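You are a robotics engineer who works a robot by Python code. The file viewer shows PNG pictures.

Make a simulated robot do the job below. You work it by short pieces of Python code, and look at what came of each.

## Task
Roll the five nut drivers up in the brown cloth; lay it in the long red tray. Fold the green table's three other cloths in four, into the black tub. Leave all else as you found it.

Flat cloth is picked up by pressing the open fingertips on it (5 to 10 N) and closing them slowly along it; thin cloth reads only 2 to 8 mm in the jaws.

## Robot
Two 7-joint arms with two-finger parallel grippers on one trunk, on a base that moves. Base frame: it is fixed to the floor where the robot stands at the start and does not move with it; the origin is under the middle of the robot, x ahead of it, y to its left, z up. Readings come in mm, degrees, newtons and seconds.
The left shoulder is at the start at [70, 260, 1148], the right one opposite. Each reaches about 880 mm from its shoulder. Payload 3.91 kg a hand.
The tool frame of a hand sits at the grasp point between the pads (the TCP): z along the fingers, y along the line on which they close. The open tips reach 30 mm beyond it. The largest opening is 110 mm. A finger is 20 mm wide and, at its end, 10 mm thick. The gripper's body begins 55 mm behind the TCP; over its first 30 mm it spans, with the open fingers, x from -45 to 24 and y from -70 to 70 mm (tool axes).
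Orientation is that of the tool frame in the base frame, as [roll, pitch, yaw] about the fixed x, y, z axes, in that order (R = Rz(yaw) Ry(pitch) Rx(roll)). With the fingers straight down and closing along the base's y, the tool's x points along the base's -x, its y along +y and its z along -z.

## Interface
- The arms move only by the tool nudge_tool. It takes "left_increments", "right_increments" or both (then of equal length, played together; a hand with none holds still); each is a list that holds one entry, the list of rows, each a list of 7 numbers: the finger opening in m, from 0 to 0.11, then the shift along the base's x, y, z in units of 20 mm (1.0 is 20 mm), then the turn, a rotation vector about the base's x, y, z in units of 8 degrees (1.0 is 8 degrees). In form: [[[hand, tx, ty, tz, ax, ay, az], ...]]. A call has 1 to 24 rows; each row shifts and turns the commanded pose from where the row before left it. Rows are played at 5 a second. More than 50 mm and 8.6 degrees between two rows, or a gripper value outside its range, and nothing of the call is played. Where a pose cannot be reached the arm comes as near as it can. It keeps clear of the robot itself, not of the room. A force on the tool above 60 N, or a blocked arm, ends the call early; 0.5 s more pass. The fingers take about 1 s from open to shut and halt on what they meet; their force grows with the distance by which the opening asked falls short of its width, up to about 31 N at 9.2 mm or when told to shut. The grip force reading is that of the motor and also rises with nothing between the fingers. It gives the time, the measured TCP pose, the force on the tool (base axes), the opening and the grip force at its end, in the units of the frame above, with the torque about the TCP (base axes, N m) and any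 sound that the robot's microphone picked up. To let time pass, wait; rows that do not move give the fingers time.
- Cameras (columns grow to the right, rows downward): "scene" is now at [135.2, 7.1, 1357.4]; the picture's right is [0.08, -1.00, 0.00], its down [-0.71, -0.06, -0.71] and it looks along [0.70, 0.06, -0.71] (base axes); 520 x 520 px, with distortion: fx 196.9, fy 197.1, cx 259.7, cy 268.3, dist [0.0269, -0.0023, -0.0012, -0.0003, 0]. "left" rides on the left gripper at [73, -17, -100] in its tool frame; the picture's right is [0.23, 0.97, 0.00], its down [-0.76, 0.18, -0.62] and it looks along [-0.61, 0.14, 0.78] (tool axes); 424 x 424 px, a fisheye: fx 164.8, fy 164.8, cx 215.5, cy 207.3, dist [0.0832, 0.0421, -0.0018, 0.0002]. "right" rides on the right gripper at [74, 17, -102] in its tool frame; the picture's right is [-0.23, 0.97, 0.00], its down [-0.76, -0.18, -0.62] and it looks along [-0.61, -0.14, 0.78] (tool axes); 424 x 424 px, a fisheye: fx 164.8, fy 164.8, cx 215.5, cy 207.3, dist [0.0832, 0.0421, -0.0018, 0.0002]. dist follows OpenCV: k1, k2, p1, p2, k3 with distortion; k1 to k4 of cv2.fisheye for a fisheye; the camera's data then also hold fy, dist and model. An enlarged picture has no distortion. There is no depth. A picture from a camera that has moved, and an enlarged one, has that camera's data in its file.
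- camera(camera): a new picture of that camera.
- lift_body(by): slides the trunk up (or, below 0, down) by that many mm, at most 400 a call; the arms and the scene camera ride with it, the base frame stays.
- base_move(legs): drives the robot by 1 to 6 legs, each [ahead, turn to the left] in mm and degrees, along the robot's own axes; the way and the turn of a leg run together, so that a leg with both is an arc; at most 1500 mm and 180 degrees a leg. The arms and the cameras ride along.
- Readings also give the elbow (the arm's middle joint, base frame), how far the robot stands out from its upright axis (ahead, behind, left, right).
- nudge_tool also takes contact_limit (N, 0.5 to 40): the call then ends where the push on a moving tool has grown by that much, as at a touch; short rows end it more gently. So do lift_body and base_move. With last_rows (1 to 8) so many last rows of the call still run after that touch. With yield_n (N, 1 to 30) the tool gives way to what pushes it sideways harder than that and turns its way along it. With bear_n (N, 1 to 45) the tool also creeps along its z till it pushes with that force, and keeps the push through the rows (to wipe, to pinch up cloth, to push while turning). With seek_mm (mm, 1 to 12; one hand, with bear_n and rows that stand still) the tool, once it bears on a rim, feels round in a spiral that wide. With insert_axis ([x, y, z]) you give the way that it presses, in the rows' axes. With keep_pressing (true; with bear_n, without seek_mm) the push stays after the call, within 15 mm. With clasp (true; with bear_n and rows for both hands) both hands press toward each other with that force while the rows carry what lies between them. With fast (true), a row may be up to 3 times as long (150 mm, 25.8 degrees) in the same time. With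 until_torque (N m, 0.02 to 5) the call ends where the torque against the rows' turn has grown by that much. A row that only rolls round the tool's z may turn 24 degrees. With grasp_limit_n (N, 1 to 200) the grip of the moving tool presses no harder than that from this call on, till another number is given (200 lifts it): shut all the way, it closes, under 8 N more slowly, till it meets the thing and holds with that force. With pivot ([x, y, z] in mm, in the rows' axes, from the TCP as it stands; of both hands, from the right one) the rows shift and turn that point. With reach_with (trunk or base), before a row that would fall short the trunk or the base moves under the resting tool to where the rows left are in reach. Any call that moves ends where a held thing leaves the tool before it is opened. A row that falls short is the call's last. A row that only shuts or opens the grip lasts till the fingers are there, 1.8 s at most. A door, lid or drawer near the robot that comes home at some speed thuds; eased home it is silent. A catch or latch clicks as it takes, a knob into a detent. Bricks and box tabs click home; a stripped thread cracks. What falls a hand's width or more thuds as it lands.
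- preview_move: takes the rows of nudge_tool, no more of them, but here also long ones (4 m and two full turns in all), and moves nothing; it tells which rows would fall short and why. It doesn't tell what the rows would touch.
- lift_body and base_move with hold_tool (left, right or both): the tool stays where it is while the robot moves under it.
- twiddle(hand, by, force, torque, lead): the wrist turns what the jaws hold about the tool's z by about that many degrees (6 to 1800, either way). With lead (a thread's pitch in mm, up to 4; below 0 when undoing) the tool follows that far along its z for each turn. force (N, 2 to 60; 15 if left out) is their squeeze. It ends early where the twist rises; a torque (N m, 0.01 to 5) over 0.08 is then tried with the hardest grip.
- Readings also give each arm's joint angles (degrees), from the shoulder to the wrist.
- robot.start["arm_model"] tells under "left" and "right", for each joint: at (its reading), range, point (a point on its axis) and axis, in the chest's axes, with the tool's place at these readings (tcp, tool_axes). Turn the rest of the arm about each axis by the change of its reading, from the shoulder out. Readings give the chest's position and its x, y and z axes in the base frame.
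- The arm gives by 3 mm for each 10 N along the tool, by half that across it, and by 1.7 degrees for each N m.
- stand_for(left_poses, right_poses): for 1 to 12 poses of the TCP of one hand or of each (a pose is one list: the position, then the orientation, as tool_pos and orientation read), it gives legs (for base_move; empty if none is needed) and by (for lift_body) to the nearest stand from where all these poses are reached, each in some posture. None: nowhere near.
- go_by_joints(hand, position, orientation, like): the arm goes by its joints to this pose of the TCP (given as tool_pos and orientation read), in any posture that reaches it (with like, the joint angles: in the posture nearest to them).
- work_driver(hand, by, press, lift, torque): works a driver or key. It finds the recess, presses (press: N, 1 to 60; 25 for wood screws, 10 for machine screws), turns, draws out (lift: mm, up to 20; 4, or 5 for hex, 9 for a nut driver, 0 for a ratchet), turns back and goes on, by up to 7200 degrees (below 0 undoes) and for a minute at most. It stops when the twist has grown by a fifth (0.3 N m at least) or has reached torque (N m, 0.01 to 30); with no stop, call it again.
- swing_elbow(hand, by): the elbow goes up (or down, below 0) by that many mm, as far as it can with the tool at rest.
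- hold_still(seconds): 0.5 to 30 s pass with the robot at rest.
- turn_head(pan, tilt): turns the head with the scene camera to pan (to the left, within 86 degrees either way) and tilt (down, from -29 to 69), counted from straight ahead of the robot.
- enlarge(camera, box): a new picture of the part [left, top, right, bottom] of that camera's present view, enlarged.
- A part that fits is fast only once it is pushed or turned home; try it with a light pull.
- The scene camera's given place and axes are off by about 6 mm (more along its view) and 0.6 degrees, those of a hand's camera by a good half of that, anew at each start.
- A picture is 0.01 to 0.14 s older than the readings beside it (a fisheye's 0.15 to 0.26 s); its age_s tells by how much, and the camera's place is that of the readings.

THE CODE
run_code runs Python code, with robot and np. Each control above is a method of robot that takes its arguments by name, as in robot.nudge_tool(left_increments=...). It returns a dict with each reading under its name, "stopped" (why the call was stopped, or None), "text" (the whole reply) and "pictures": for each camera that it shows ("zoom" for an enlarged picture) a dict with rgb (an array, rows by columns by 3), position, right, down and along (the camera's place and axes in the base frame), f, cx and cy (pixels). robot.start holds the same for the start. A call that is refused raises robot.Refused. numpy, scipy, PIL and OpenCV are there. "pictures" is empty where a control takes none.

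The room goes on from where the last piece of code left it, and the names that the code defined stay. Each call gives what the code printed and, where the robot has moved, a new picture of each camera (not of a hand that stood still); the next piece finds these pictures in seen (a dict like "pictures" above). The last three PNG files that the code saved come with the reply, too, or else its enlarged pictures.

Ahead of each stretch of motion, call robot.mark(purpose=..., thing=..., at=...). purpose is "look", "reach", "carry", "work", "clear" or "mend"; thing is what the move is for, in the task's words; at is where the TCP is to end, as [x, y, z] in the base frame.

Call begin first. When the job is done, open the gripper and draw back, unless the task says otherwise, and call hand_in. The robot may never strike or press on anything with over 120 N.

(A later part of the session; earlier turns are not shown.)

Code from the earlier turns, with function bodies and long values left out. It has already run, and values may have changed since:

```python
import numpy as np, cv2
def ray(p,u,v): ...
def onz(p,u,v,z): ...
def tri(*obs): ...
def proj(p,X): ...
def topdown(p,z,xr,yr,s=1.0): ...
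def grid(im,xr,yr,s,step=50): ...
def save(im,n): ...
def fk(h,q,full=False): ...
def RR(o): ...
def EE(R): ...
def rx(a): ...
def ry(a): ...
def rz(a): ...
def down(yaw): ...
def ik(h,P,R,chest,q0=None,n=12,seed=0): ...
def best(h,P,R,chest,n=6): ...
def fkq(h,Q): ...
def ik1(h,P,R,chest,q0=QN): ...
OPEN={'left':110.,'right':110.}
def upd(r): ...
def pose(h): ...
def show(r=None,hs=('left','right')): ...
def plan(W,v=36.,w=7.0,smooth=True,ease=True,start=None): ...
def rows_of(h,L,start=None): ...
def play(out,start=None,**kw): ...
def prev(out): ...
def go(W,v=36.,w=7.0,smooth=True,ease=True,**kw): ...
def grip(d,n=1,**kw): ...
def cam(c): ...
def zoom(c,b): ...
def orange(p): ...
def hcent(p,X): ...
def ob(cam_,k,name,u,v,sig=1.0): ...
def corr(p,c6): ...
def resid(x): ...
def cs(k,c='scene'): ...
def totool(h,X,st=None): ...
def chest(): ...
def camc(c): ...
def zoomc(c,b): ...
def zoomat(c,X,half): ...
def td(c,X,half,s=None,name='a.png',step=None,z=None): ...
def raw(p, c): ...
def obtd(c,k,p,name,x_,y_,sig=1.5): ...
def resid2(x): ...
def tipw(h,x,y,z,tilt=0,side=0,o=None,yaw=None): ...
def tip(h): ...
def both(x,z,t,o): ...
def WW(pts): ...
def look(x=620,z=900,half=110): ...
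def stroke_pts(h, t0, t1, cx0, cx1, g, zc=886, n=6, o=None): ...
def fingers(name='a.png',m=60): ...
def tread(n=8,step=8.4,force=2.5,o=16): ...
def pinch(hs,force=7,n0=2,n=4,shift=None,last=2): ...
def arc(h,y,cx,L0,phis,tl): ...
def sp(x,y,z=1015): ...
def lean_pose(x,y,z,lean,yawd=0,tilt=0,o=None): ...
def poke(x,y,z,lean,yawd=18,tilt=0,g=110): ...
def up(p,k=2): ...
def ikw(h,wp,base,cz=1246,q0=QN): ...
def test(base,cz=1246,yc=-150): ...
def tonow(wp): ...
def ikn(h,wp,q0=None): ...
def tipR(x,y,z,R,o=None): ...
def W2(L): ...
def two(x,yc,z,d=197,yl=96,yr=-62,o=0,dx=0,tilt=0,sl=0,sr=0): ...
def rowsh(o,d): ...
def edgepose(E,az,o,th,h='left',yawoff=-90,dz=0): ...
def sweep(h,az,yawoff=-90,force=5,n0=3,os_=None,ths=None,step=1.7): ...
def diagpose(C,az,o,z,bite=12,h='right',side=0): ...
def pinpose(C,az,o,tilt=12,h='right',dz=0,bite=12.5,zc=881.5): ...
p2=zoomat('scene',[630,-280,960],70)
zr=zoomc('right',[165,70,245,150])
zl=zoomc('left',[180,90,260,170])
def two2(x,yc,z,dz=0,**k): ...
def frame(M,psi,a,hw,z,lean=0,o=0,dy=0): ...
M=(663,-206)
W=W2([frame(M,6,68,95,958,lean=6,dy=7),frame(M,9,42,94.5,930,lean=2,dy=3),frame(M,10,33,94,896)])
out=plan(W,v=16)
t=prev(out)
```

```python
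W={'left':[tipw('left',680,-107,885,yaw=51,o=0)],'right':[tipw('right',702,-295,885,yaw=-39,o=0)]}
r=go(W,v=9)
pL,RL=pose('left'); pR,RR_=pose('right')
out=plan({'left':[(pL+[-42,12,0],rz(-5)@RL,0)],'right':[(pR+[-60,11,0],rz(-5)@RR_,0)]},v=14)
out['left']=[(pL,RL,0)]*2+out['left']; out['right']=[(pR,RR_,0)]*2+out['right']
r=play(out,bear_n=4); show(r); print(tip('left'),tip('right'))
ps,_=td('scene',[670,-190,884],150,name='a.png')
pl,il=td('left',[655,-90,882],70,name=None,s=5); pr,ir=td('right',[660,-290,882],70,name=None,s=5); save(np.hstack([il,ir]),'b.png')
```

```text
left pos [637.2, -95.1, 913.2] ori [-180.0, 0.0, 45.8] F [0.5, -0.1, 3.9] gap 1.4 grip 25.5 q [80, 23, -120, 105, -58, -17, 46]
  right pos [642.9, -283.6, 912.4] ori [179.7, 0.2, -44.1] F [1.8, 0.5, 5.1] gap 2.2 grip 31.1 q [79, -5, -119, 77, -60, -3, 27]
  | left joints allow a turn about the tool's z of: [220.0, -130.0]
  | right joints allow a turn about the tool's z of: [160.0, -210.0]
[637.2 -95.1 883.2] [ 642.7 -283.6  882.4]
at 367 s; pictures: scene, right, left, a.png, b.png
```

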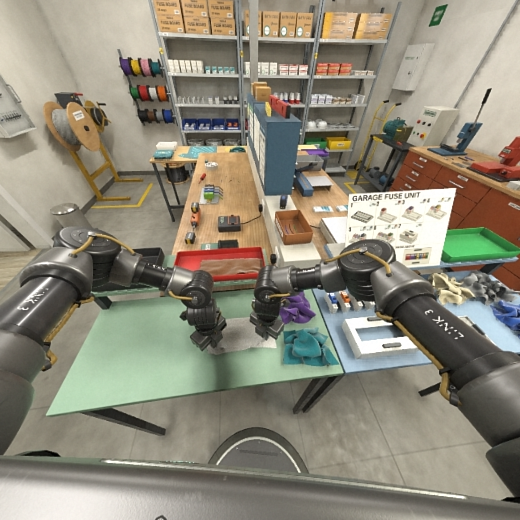

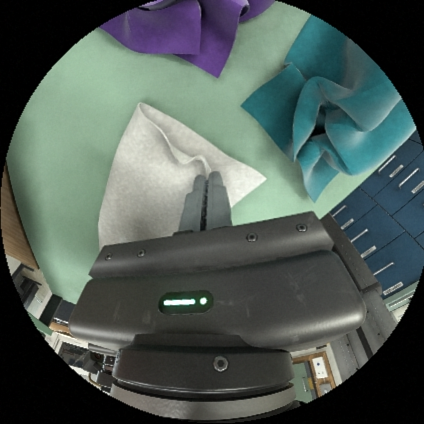

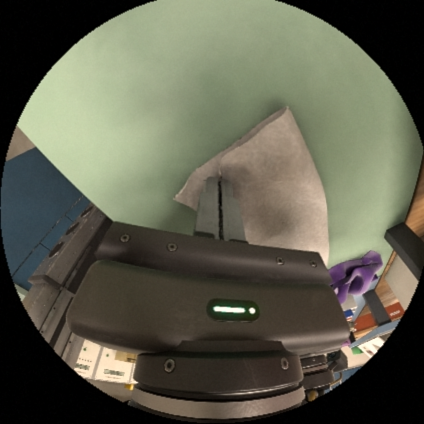

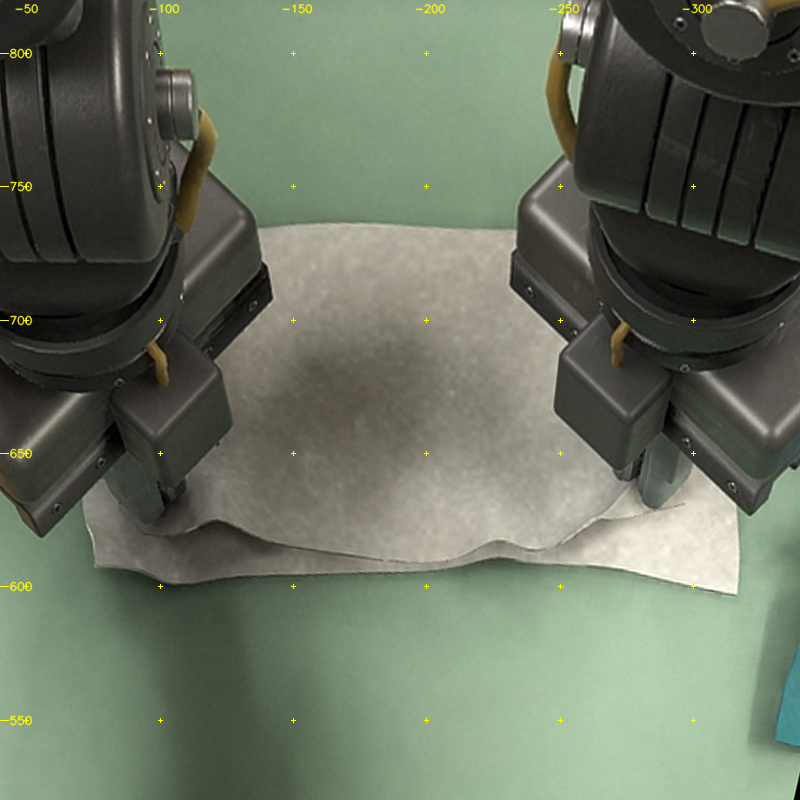

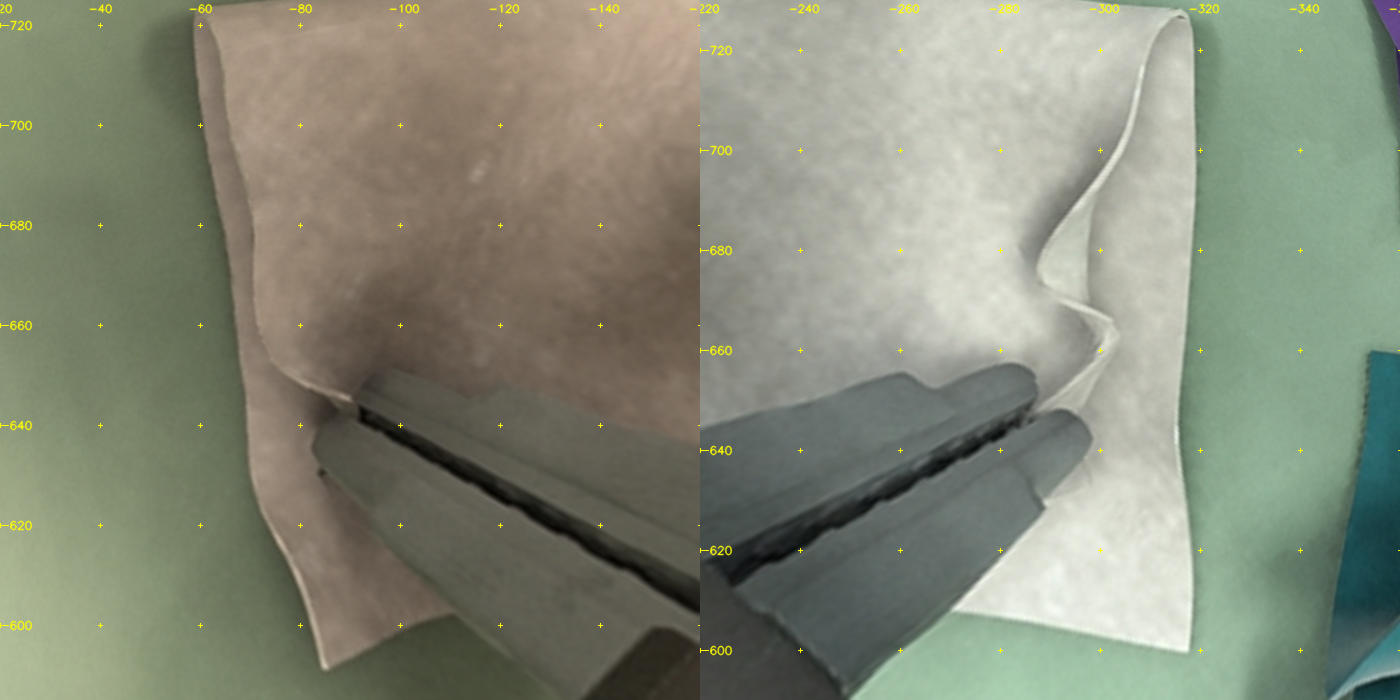

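```python
def unpinch(hs,az,force=3.5,o=34,extra=0,n=4,n0=2):
    kw={}
    for h in hs:
        u=rz(az[h])@np.array([1.,0,0]); rows=[rowsh(0,[0,0,0])]*n0+[rowsh(o*(i+1)/n,-u*(o/2+extra)/n) for i in range(n)]+[rowsh(o,[0,0,0])]
        kw[h+'_increments']=[rows]; OPEN[h]=o
    return upd(robot.nudge_tool(**kw,bear_n=force))
L={'left':[tipw('left',636,-94,888,yaw=46,o=0),tipw('left',633.5,-93,888,yaw=46,o=0),tipw('left',633.5,-93,884.5,yaw=46,o=0)],
   'right':[tipw('right',641,-284,888,yaw=-44,o=0),tipw('right',635,-285,888,yaw=-44,o=0),tipw('right',635,-285,884,yaw=-44,o=0)]}
r=play(L)
r=unpinch(['left','right'],{'left':-44,'right':46}); show(r)
W={'left':[tipw('left',620,-80,908,yaw=46,o=34),tipw('left',645,-170,955,yaw=22,o=30),edgepose([665,-280,882.6],90,28,3,dz=50)],
   'right':[tipw('right',622,-299,908,yaw=-44,o=34),tipw('right',580,-410,985,yaw=-55,o=34),tipw('right',545,-490,985,yaw=-60,o=34)]}
out=plan(W,v=[16,34,30],w=8); t=prev(out); print(t)
if 'every row' in t:
    robot.mark(purpose='reach',thing='white cloth',at=[665,-295,962])
    r=play(out); show(r); print(tip('left'),tip('right'))
    ps,_=td('scene',[670,-190,884],150,name='a.png'); td('left',[665,-280,882],80,name='b.png',step=10)
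```

```text
left pos [621.8, -80.8, 913.3] ori [-179.9, 0.2, 46.2] F [-0.3, -0.5, 1.0] gap 33.8 grip 0.2 q [80, 25, -120, 109, -58, -19, 48]
  right pos [622.5, -297.6, 913.0] ori [-179.9, -0.1, -44.1] F [0.3, 1.2, 1.3] gap 33.8 grip 0.0 q [80, -2, -118, 84, -60, -7, 30]
  | left joints allow a turn about the tool's z of: [220.0, -130.0]
  | right joints allow a turn about the tool's z of: [150.0, -210.0]
every row is in reach
  left pos [664.5, -295.6, 961.8] ori [-176.9, -0.1, -0.1] F [-0.4, 0.1, 0.5] gap 27.8 grip 0.0 q [86, -8, -119, 76, -63, 3, 7]
  right pos [544.7, -489.9, 1014.4] ori [-179.9, -0.1, -59.6] F [0.0, 0.3, 0.0] gap 33.8 grip 0.1 q [91, 31, -115, 121, -67, -11, 45]
  | left joints allow a turn about the tool's z of: [190.0, -170.0]
  | right joints allow a turn about the tool's z of: [120.0, -220.0]
[ 664.6 -294.   931.8] [ 544.8 -489.9  984.4]
at 373 s; pictures: scene, right, left, a.png, b.png
```

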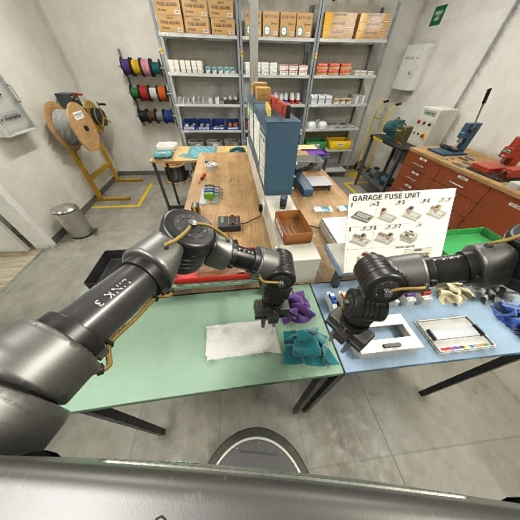

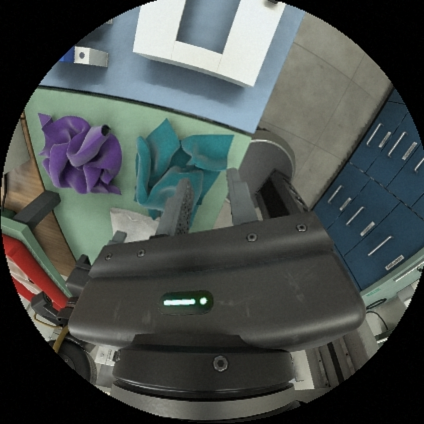

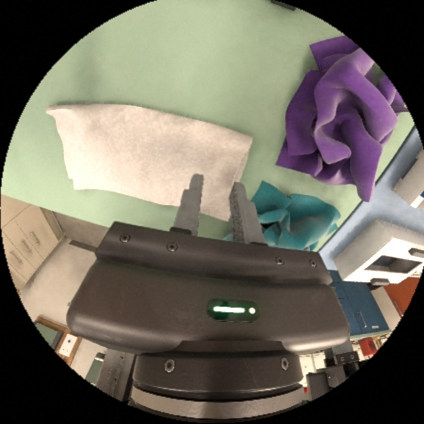

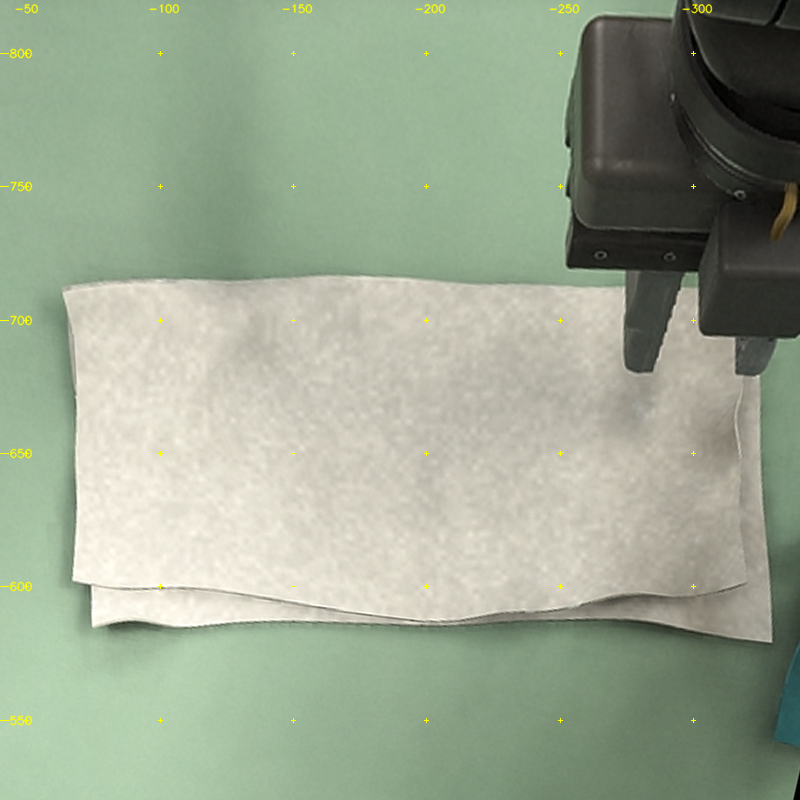

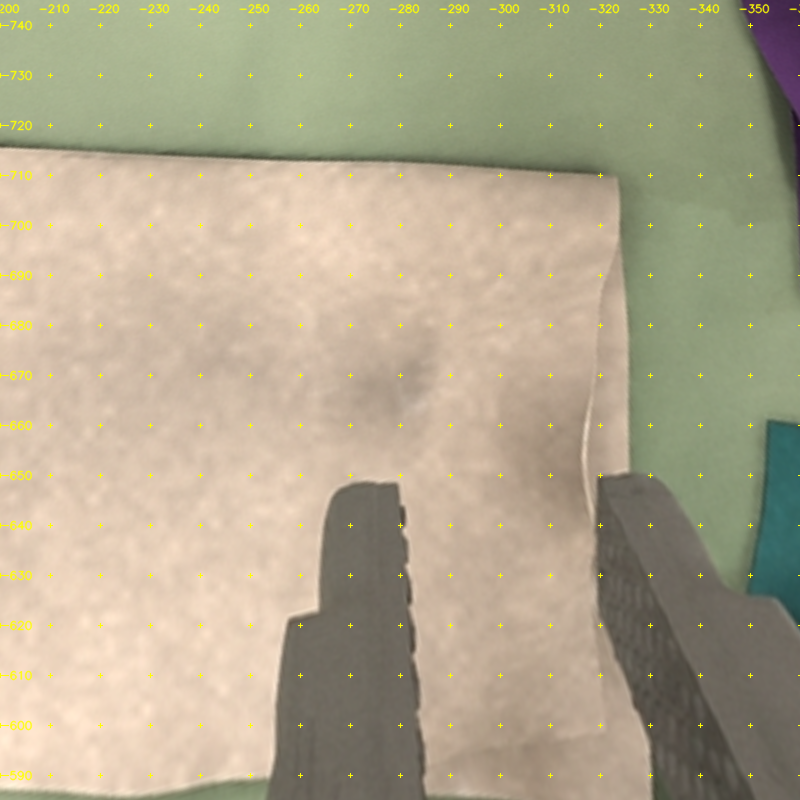

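```python
E=np.array([652,-296.5,882.6])
r=go({'left':[edgepose(E,90,34,2.9,dz=16),edgepose(E,90,34,2.9,dz=2.8)]},v=[24,12]); show(r,('left',)); print(tip('left'))
z0=zoomc('left',[150,100,290,240])
r=sweep('left',90); show(r,('left',)); print(tip('left'))
save(np.hstack([up(z0,1.7),up(zoomc('left',[150,100,290,240]),1.7)]),'a.png'); save(up(zoomat('scene',[650,-280,890],85),1.6),'b.png')
```

```text
left pos [652.1, -315.4, 914.0] ori [-176.9, -0.1, 0.0] F [-0.6, 0.0, 0.6] gap 32.9 grip 0.0 q [80, -12, -122, 67, -61, 2, 4]
  | left joints allow a turn about the tool's z of: [190.0, -180.0]
[ 652.2 -313.8  884. ]
  left pos [652.1, -301.7, 912.4] ori [-174.9, -0.2, 0.0] F [-0.5, -0.8, 3.7] gap 2.4 grip 30.8 q [80, -12, -123, 68, -62, 2, 5]
  | left joints allow a turn about the tool's z of: [190.0, -180.0]
[ 652.2 -299.   882.5]
at 377 s; pictures: scene, left, a.png, b.png
```

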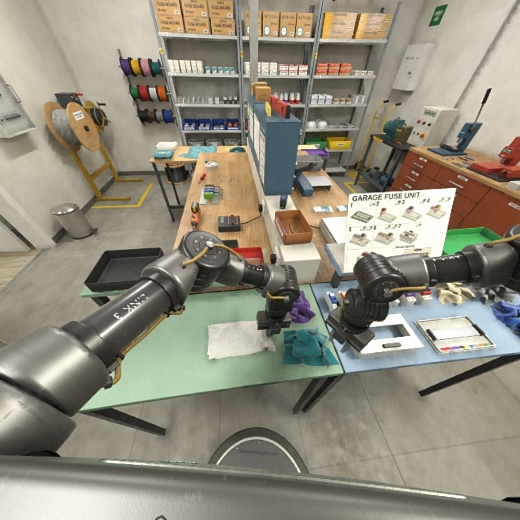

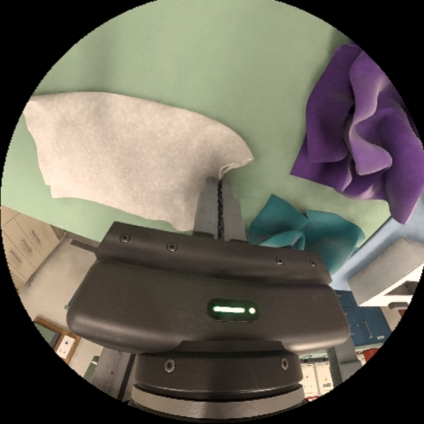

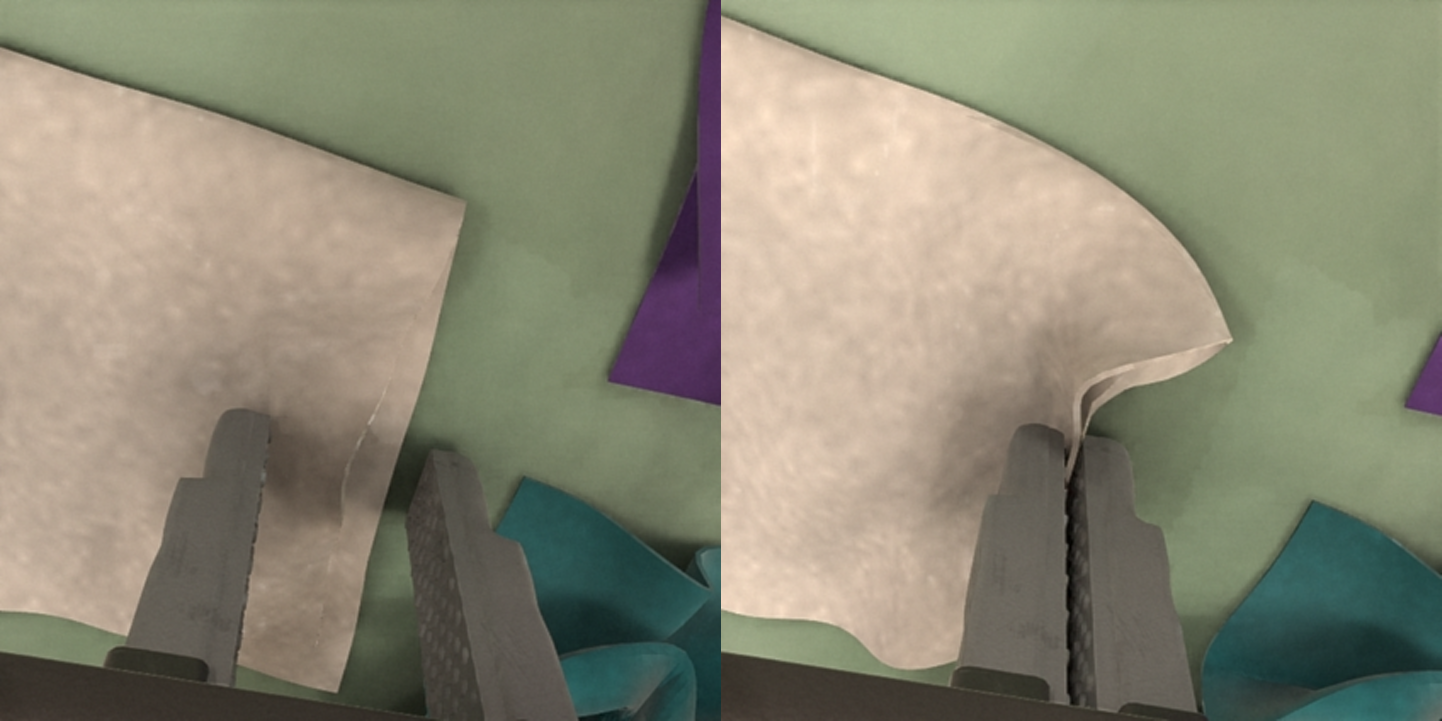

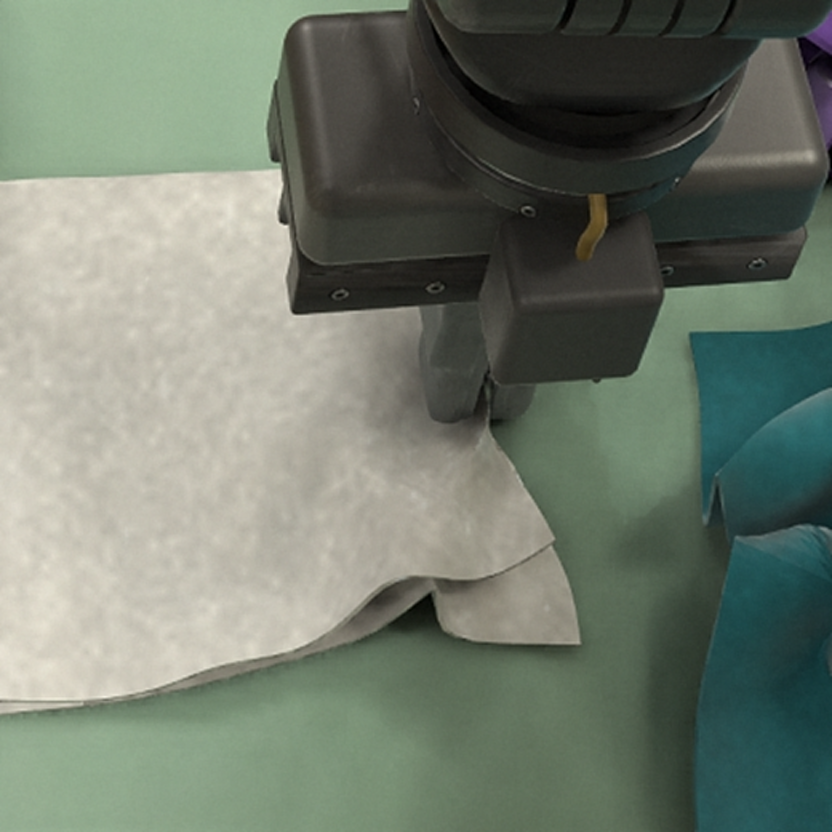

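```python
W={'left':[tipw('left',652,y,z,yaw=0,side=s,o=0) for y,z,s in[(-288,915,0),(-248,956,9),(-197,970,19),(-150,958,29),(-118,932,36)]]}
out=plan(W,v=20); t=prev(out); print(t,len(out['left']))
if 'every row' in t:
    robot.mark(purpose='work',thing='white cloth',at=[652,-100,956])
    r=play(out); show(r,('left',)); print(tip('left'))
    ps,_=td('scene',[650,-150,884],120,name='a.png'); save(up(ps,1.6),'b.png'); save(up(zoomc('left',[120,70,340,290]),2),'c.png')
```

```text
every row is in reach 14
  left pos [651.7, -99.9, 954.2] ori [143.9, 0.1, -0.2] F [-0.7, -0.1, 0.6] gap 2.4 grip 30.7 q [74, 47, -115, 110, -24, -6, -28]
  | left joints allow a turn about the tool's z of: [150.0, -200.0]
[ 651.6 -117.6  930. ]
at 380 s; pictures: scene, left, a.png, b.png, c.png
```

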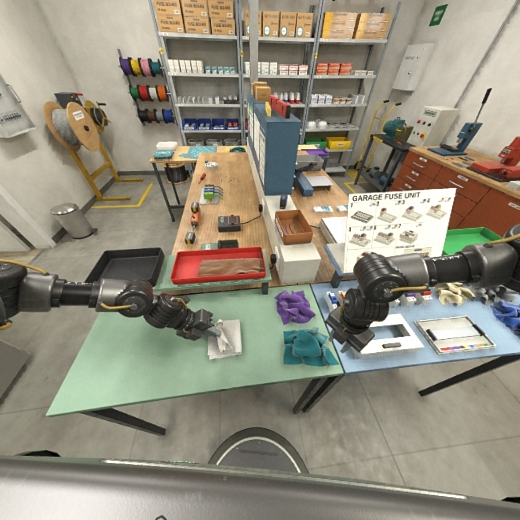

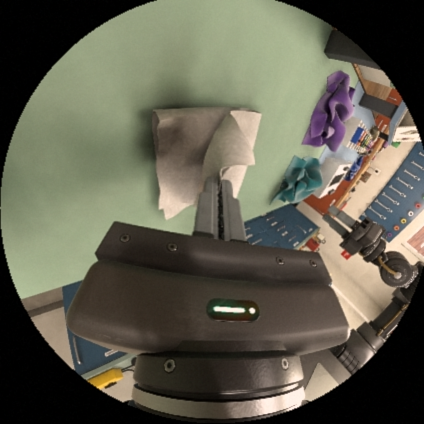

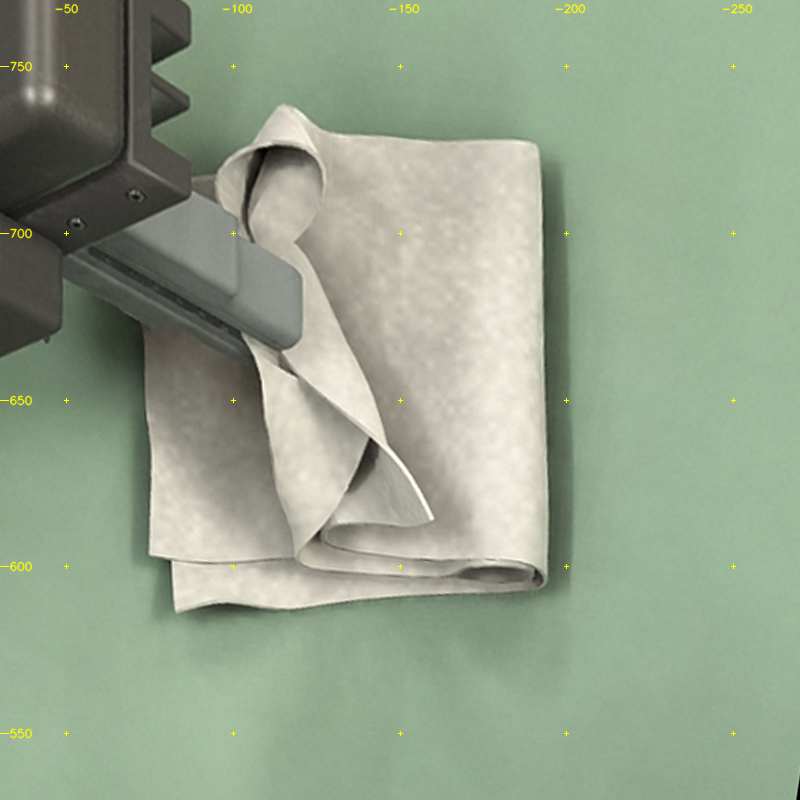

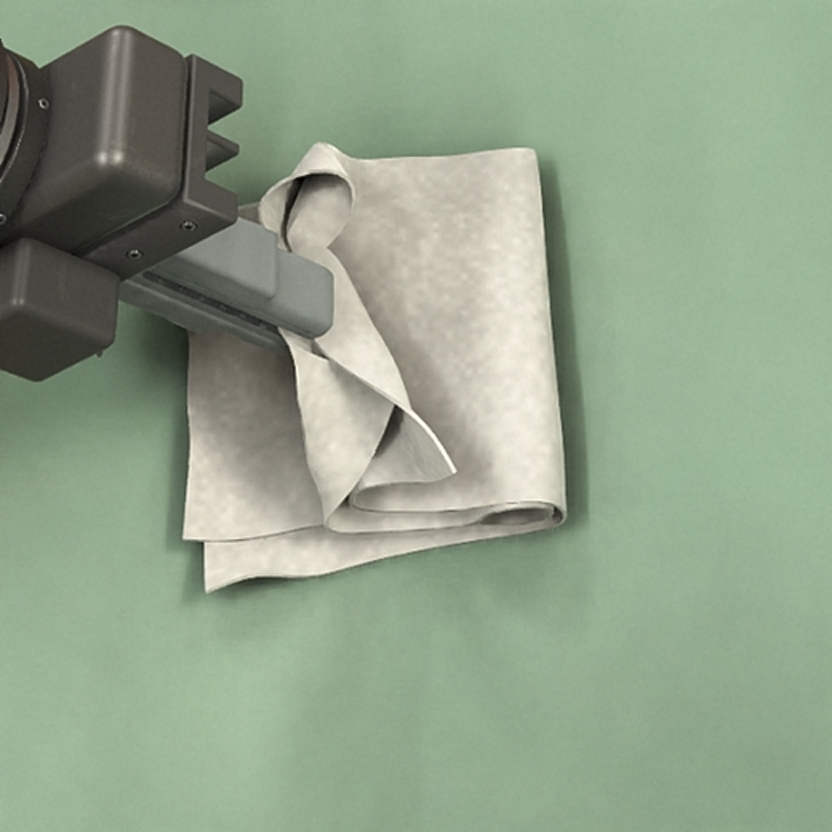

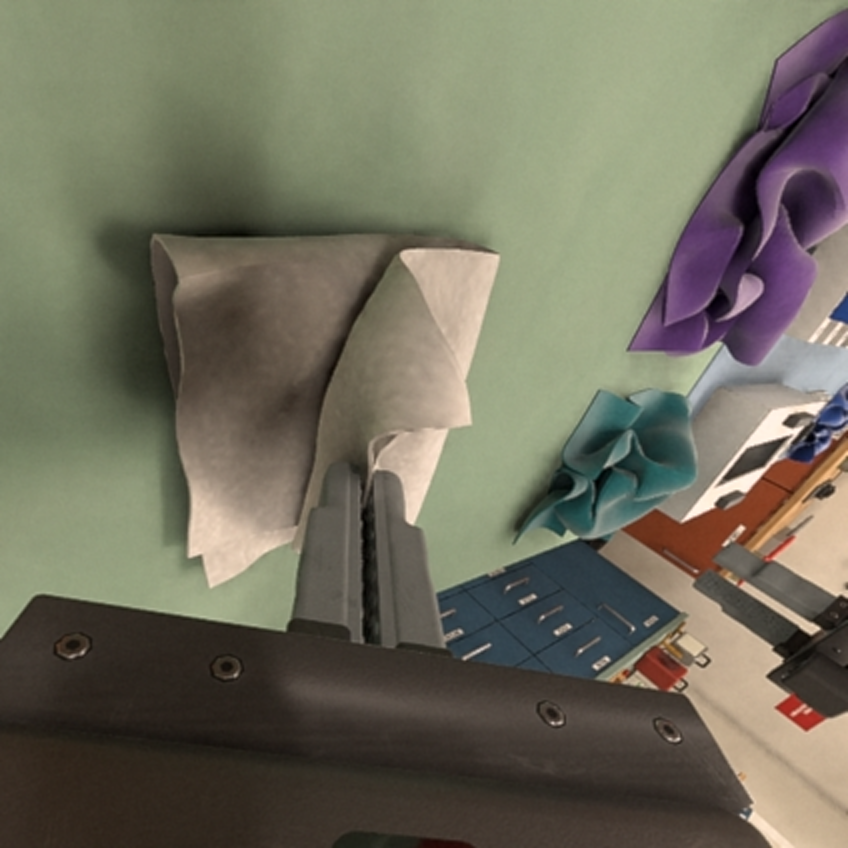

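```python
W={'left':[tipw('left',652,-105,912,yaw=0,side=50,o=0),tipw('left',652,-100,903,yaw=0,side=60,o=0)]}
out=plan(W,v=16); L=out['left']
L+=[tipw('left',652,-101,906,yaw=0,side=60,o=12),tipw('left',652,-99,909,yaw=0,side=60,o=22),tipw('left',652,-88,910,yaw=0,side=60,o=26),tipw('left',652,-72,912,yaw=0,side=59,o=28),tipw('left',652,-54,918,yaw=0,side=54,o=30),tipw('left',652,-38,930,yaw=0,side=47,o=32),tipw('left',652,-30,942,yaw=0,side=40,o=34)]
t=prev({'left':L}); print(t,len(L))
if 'every row' in t:
    r=play({'left':L}); show(r,('left',)); print(tip('left'))
    ps,_=td('scene',[650,-130,884],110,name='a.png'); save(up(ps,1.6),'b.png'); save(up(zoomat('left',[650,-130,890],80),2),'c.png')
```

```text
every row is in reach 12
  left pos [651.9, -10.6, 965.2] ori [140.0, -0.2, 0.2] F [-0.8, -0.1, 0.4] gap 33.8 grip 0.1 q [74, 61, -116, 110, -22, 4, -38]
  | left joints allow a turn about the tool's z of: [140.0, -210.0]
[652.  -29.9 942.2]
at 383 s; pictures: scene, left, a.png, b.png, c.png
```

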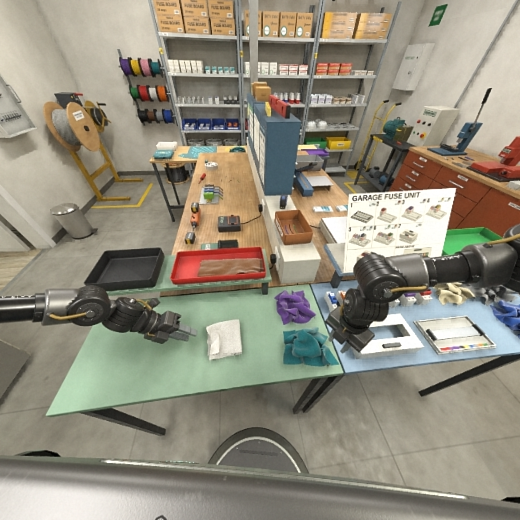

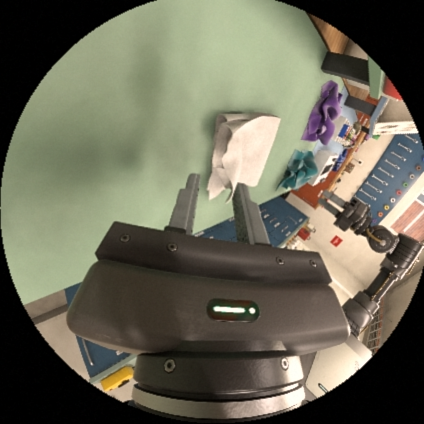

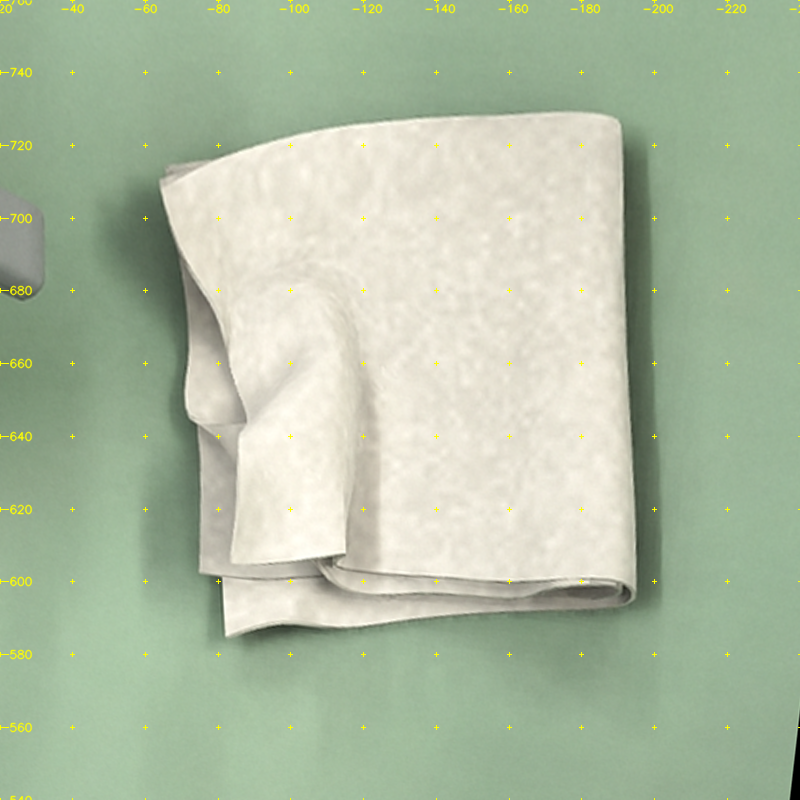

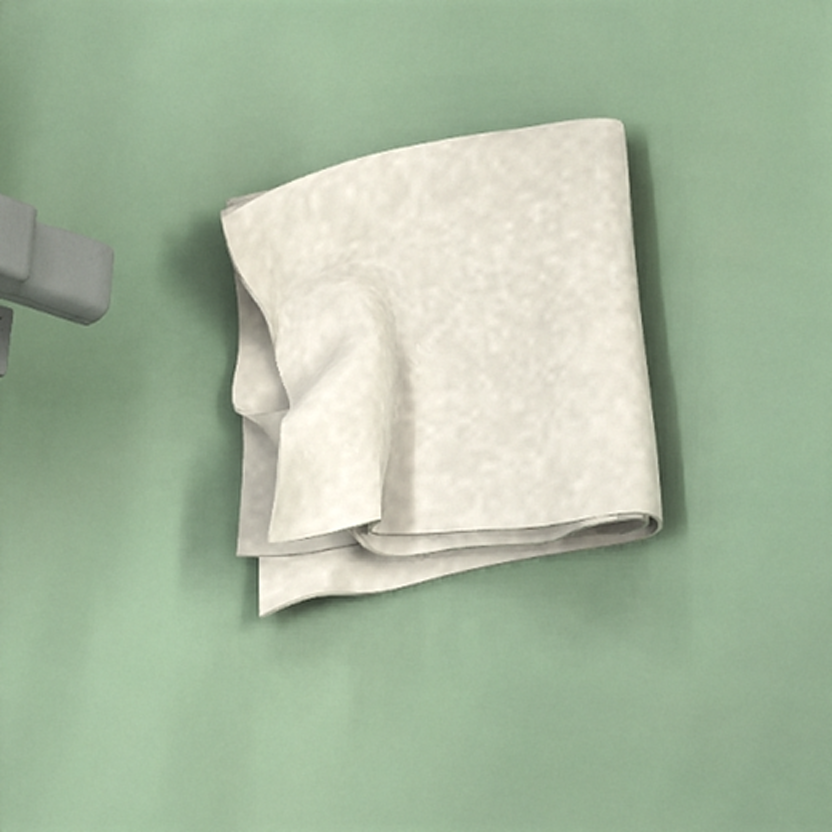

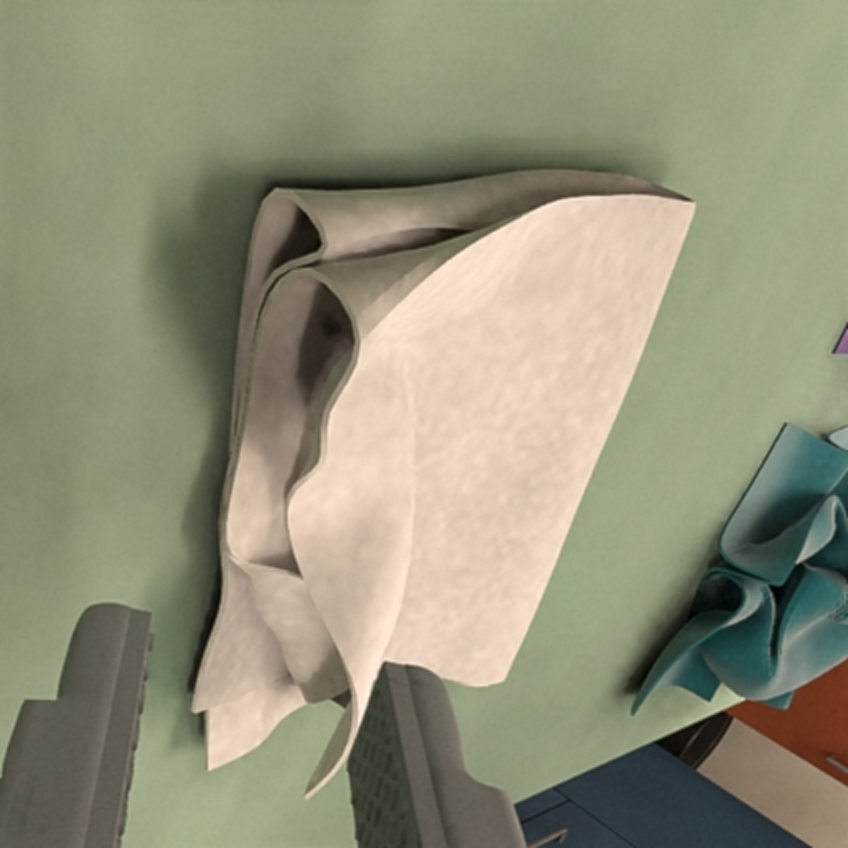

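```python
zl=zoomat('left',[650,-130,890],80)
for n,a,b in [('top tip',(270,542),(308,798)),('ear start',(235,412),(230,556)),('ear near end',(357,535),(305,702)),('L2 corner',(237,555),(192,712)),('L1 corner',(260,616),(208,769)),('spine top',(222,213),(340,300)),('centre',(618,121),(694,203))]:
    print(n,tri((ps,a[0]/1.6,a[1]/1.6),(zl,b[0]/2,b[1]/2)))
p2=zoomat('scene',[620,-100,895],40); z2=zoomat('left',[625,-95,895],32); save(np.hstack([up(p2,1.4),cv2.resize(z2['rgb'],(728,728),interpolation=cv2.INTER_CUBIC)]),'a.png')
```

```text
top tip (array([592.3, -89.7, 914.8]), [0.1, 0.1])
ear start (array([643.3, -72.6, 886.7]), [0.0, 0.0])
ear near end (array([ 600.6, -108.8,  890.4]), [1.0, 1.0])
L2 corner (array([601.7, -74.8, 885. ]), [0.6, 0.6])
L1 corner (array([583.4, -82.7, 887.3]), [0.3, 0.3])
spine top (array([699.2, -68.3, 902.4]), [0.2, 0.2])
centre (array([ 722.7, -189.4,  891.1]), [0.0, 0.0])
at 383 s; pictures: a.png
```

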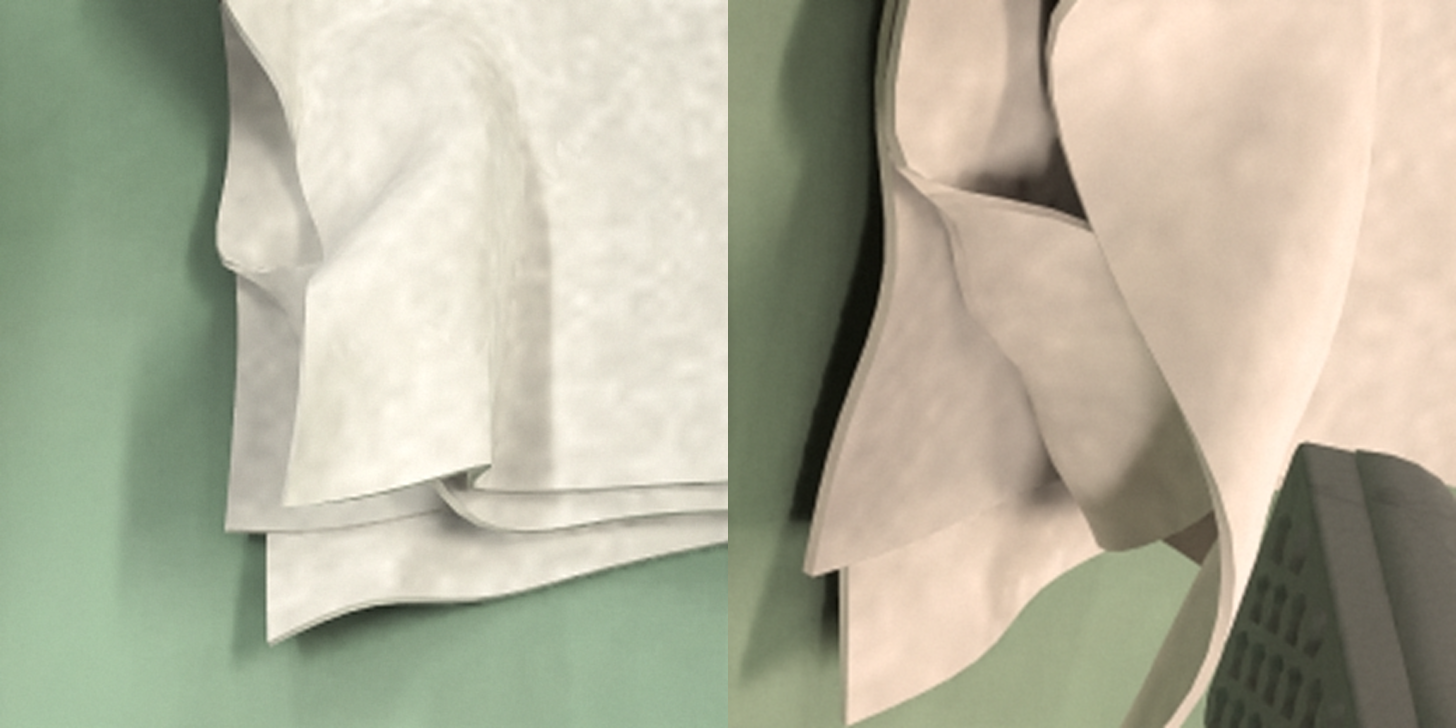

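```python
W={'left':[tipw('left',635,-95,965,yaw=5,side=18,o=14),tipw('left',622,-148,925,yaw=10,side=8,o=4),tipw('left',620,-146,892,yaw=10,side=8,o=4),tipw('left',612,-100,890.5,yaw=10,side=8,o=4),tipw('left',607,-68,890.5,yaw=10,side=8,o=4),tipw('left',640,-60,930,yaw=0,side=6,o=40)]}
out=plan(W,v=[30,30,16,16,18,22]); t=prev(out); print(t,len(out['left']))
if 'every row' in t:
    robot.mark(purpose='work',thing='white cloth',at=[607,-64,920])
    r=play(out); show(r,('left',)); print(tip('left'))
    ps,_=td('scene',[650,-120,884],110,name='a.png'); zl=zoomat('left',[650,-120,890],75); save(up(zl,2),'c.png')
```

```text
every row is in reach 16
  left pos [641.0, -56.5, 960.4] ori [174.0, 0.5, 0.1] F [-0.7, 0.0, 0.7] gap 40.6 grip 0.0 q [87, 34, -121, 115, -53, -14, -3]
  | left joints allow a turn about the tool's z of: [170.0, -180.0]
[640.7 -59.6 930.6]
at 386 s; pictures: scene, left, a.png, c.png
```

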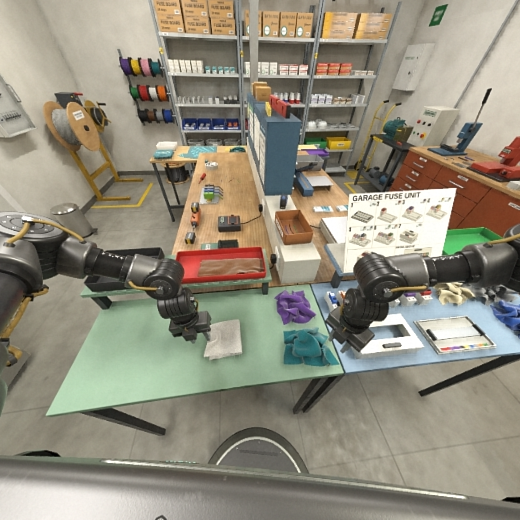

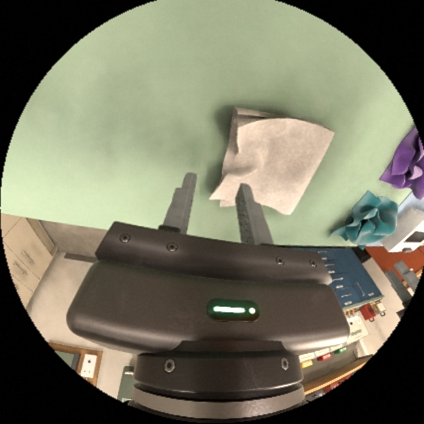

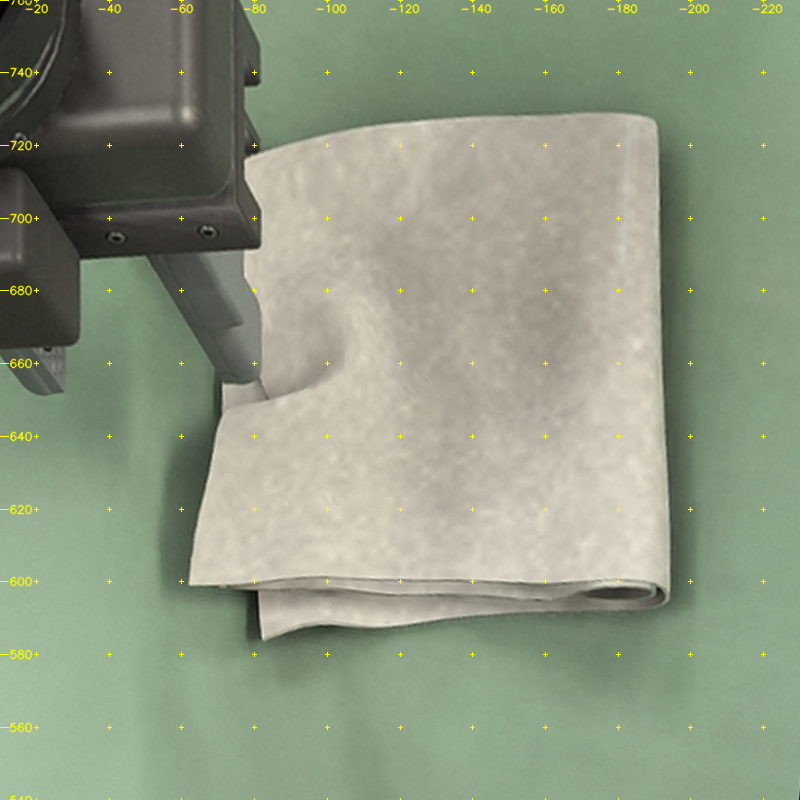

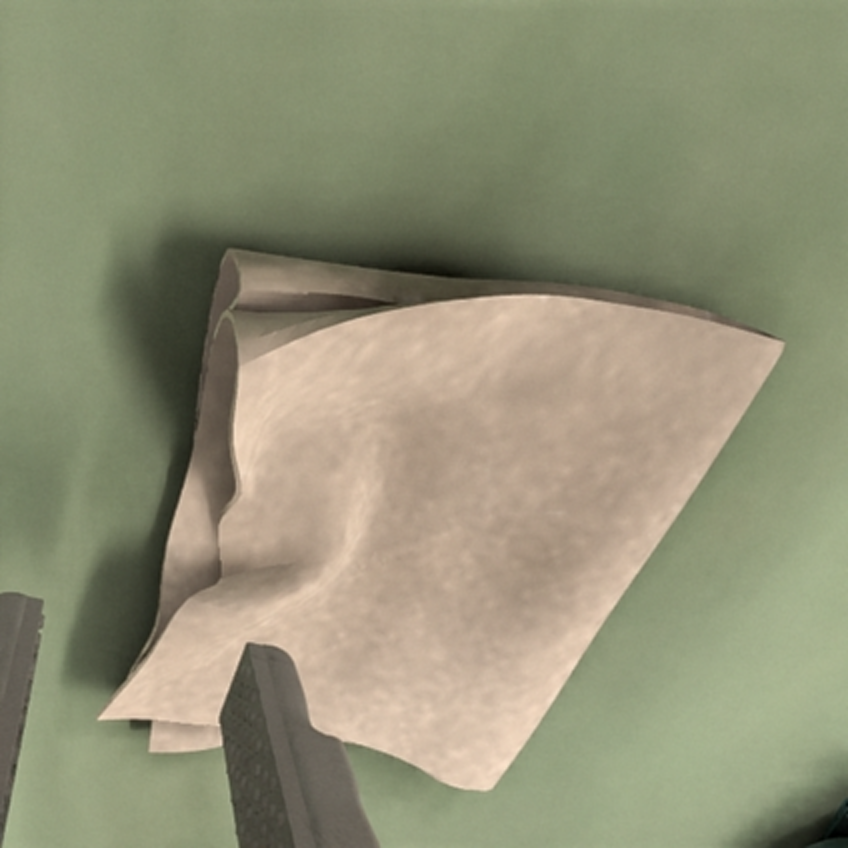

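```python
E=np.array([657,-112,883.8])
robot.mark(purpose='reach',thing='white cloth',at=[657,-87,913])
r=go({'left':[edgepose(E,-90,47,3.6,yawoff=90,dz=26),edgepose(E,-90,47,3.6,yawoff=90,dz=2.5)]},v=[24,13]); show(r,('left',)); print(tip('left'))
z0=zoomc('left',[150,90,310,250])
r=sweep('left',-90,yawoff=90,step=2.8); show(r,('left',)); print(tip('left'))
save(np.hstack([up(z0,1.7),up(zoomc('left',[150,90,310,250]),1.7)]),'a.png'); save(up(zoomat('scene',[650,-125,890],85),1.6),'b.png')
```

```text
left pos [656.8, -86.9, 914.2] ori [176.3, -0.1, -0.2] F [-0.6, -0.2, 0.7] gap 46.6 grip 0.0 q [82, 26, -123, 104, -51, -14, -5]
  | left joints allow a turn about the tool's z of: [170.0, -180.0]
[656.8 -88.8 884.3]
  left pos [656.8, -106.1, 914.0] ori [171.5, 0.1, 0.0] F [-0.9, 1.0, 5.0] gap 7.2 grip 22.6 q [80, 27, -121, 103, -48, -14, -7]
  | left joints allow a turn about the tool's z of: [170.0, -190.0]
[ 656.7 -110.5  884.3]
at 391 s; pictures: scene, left, a.png, b.png
```

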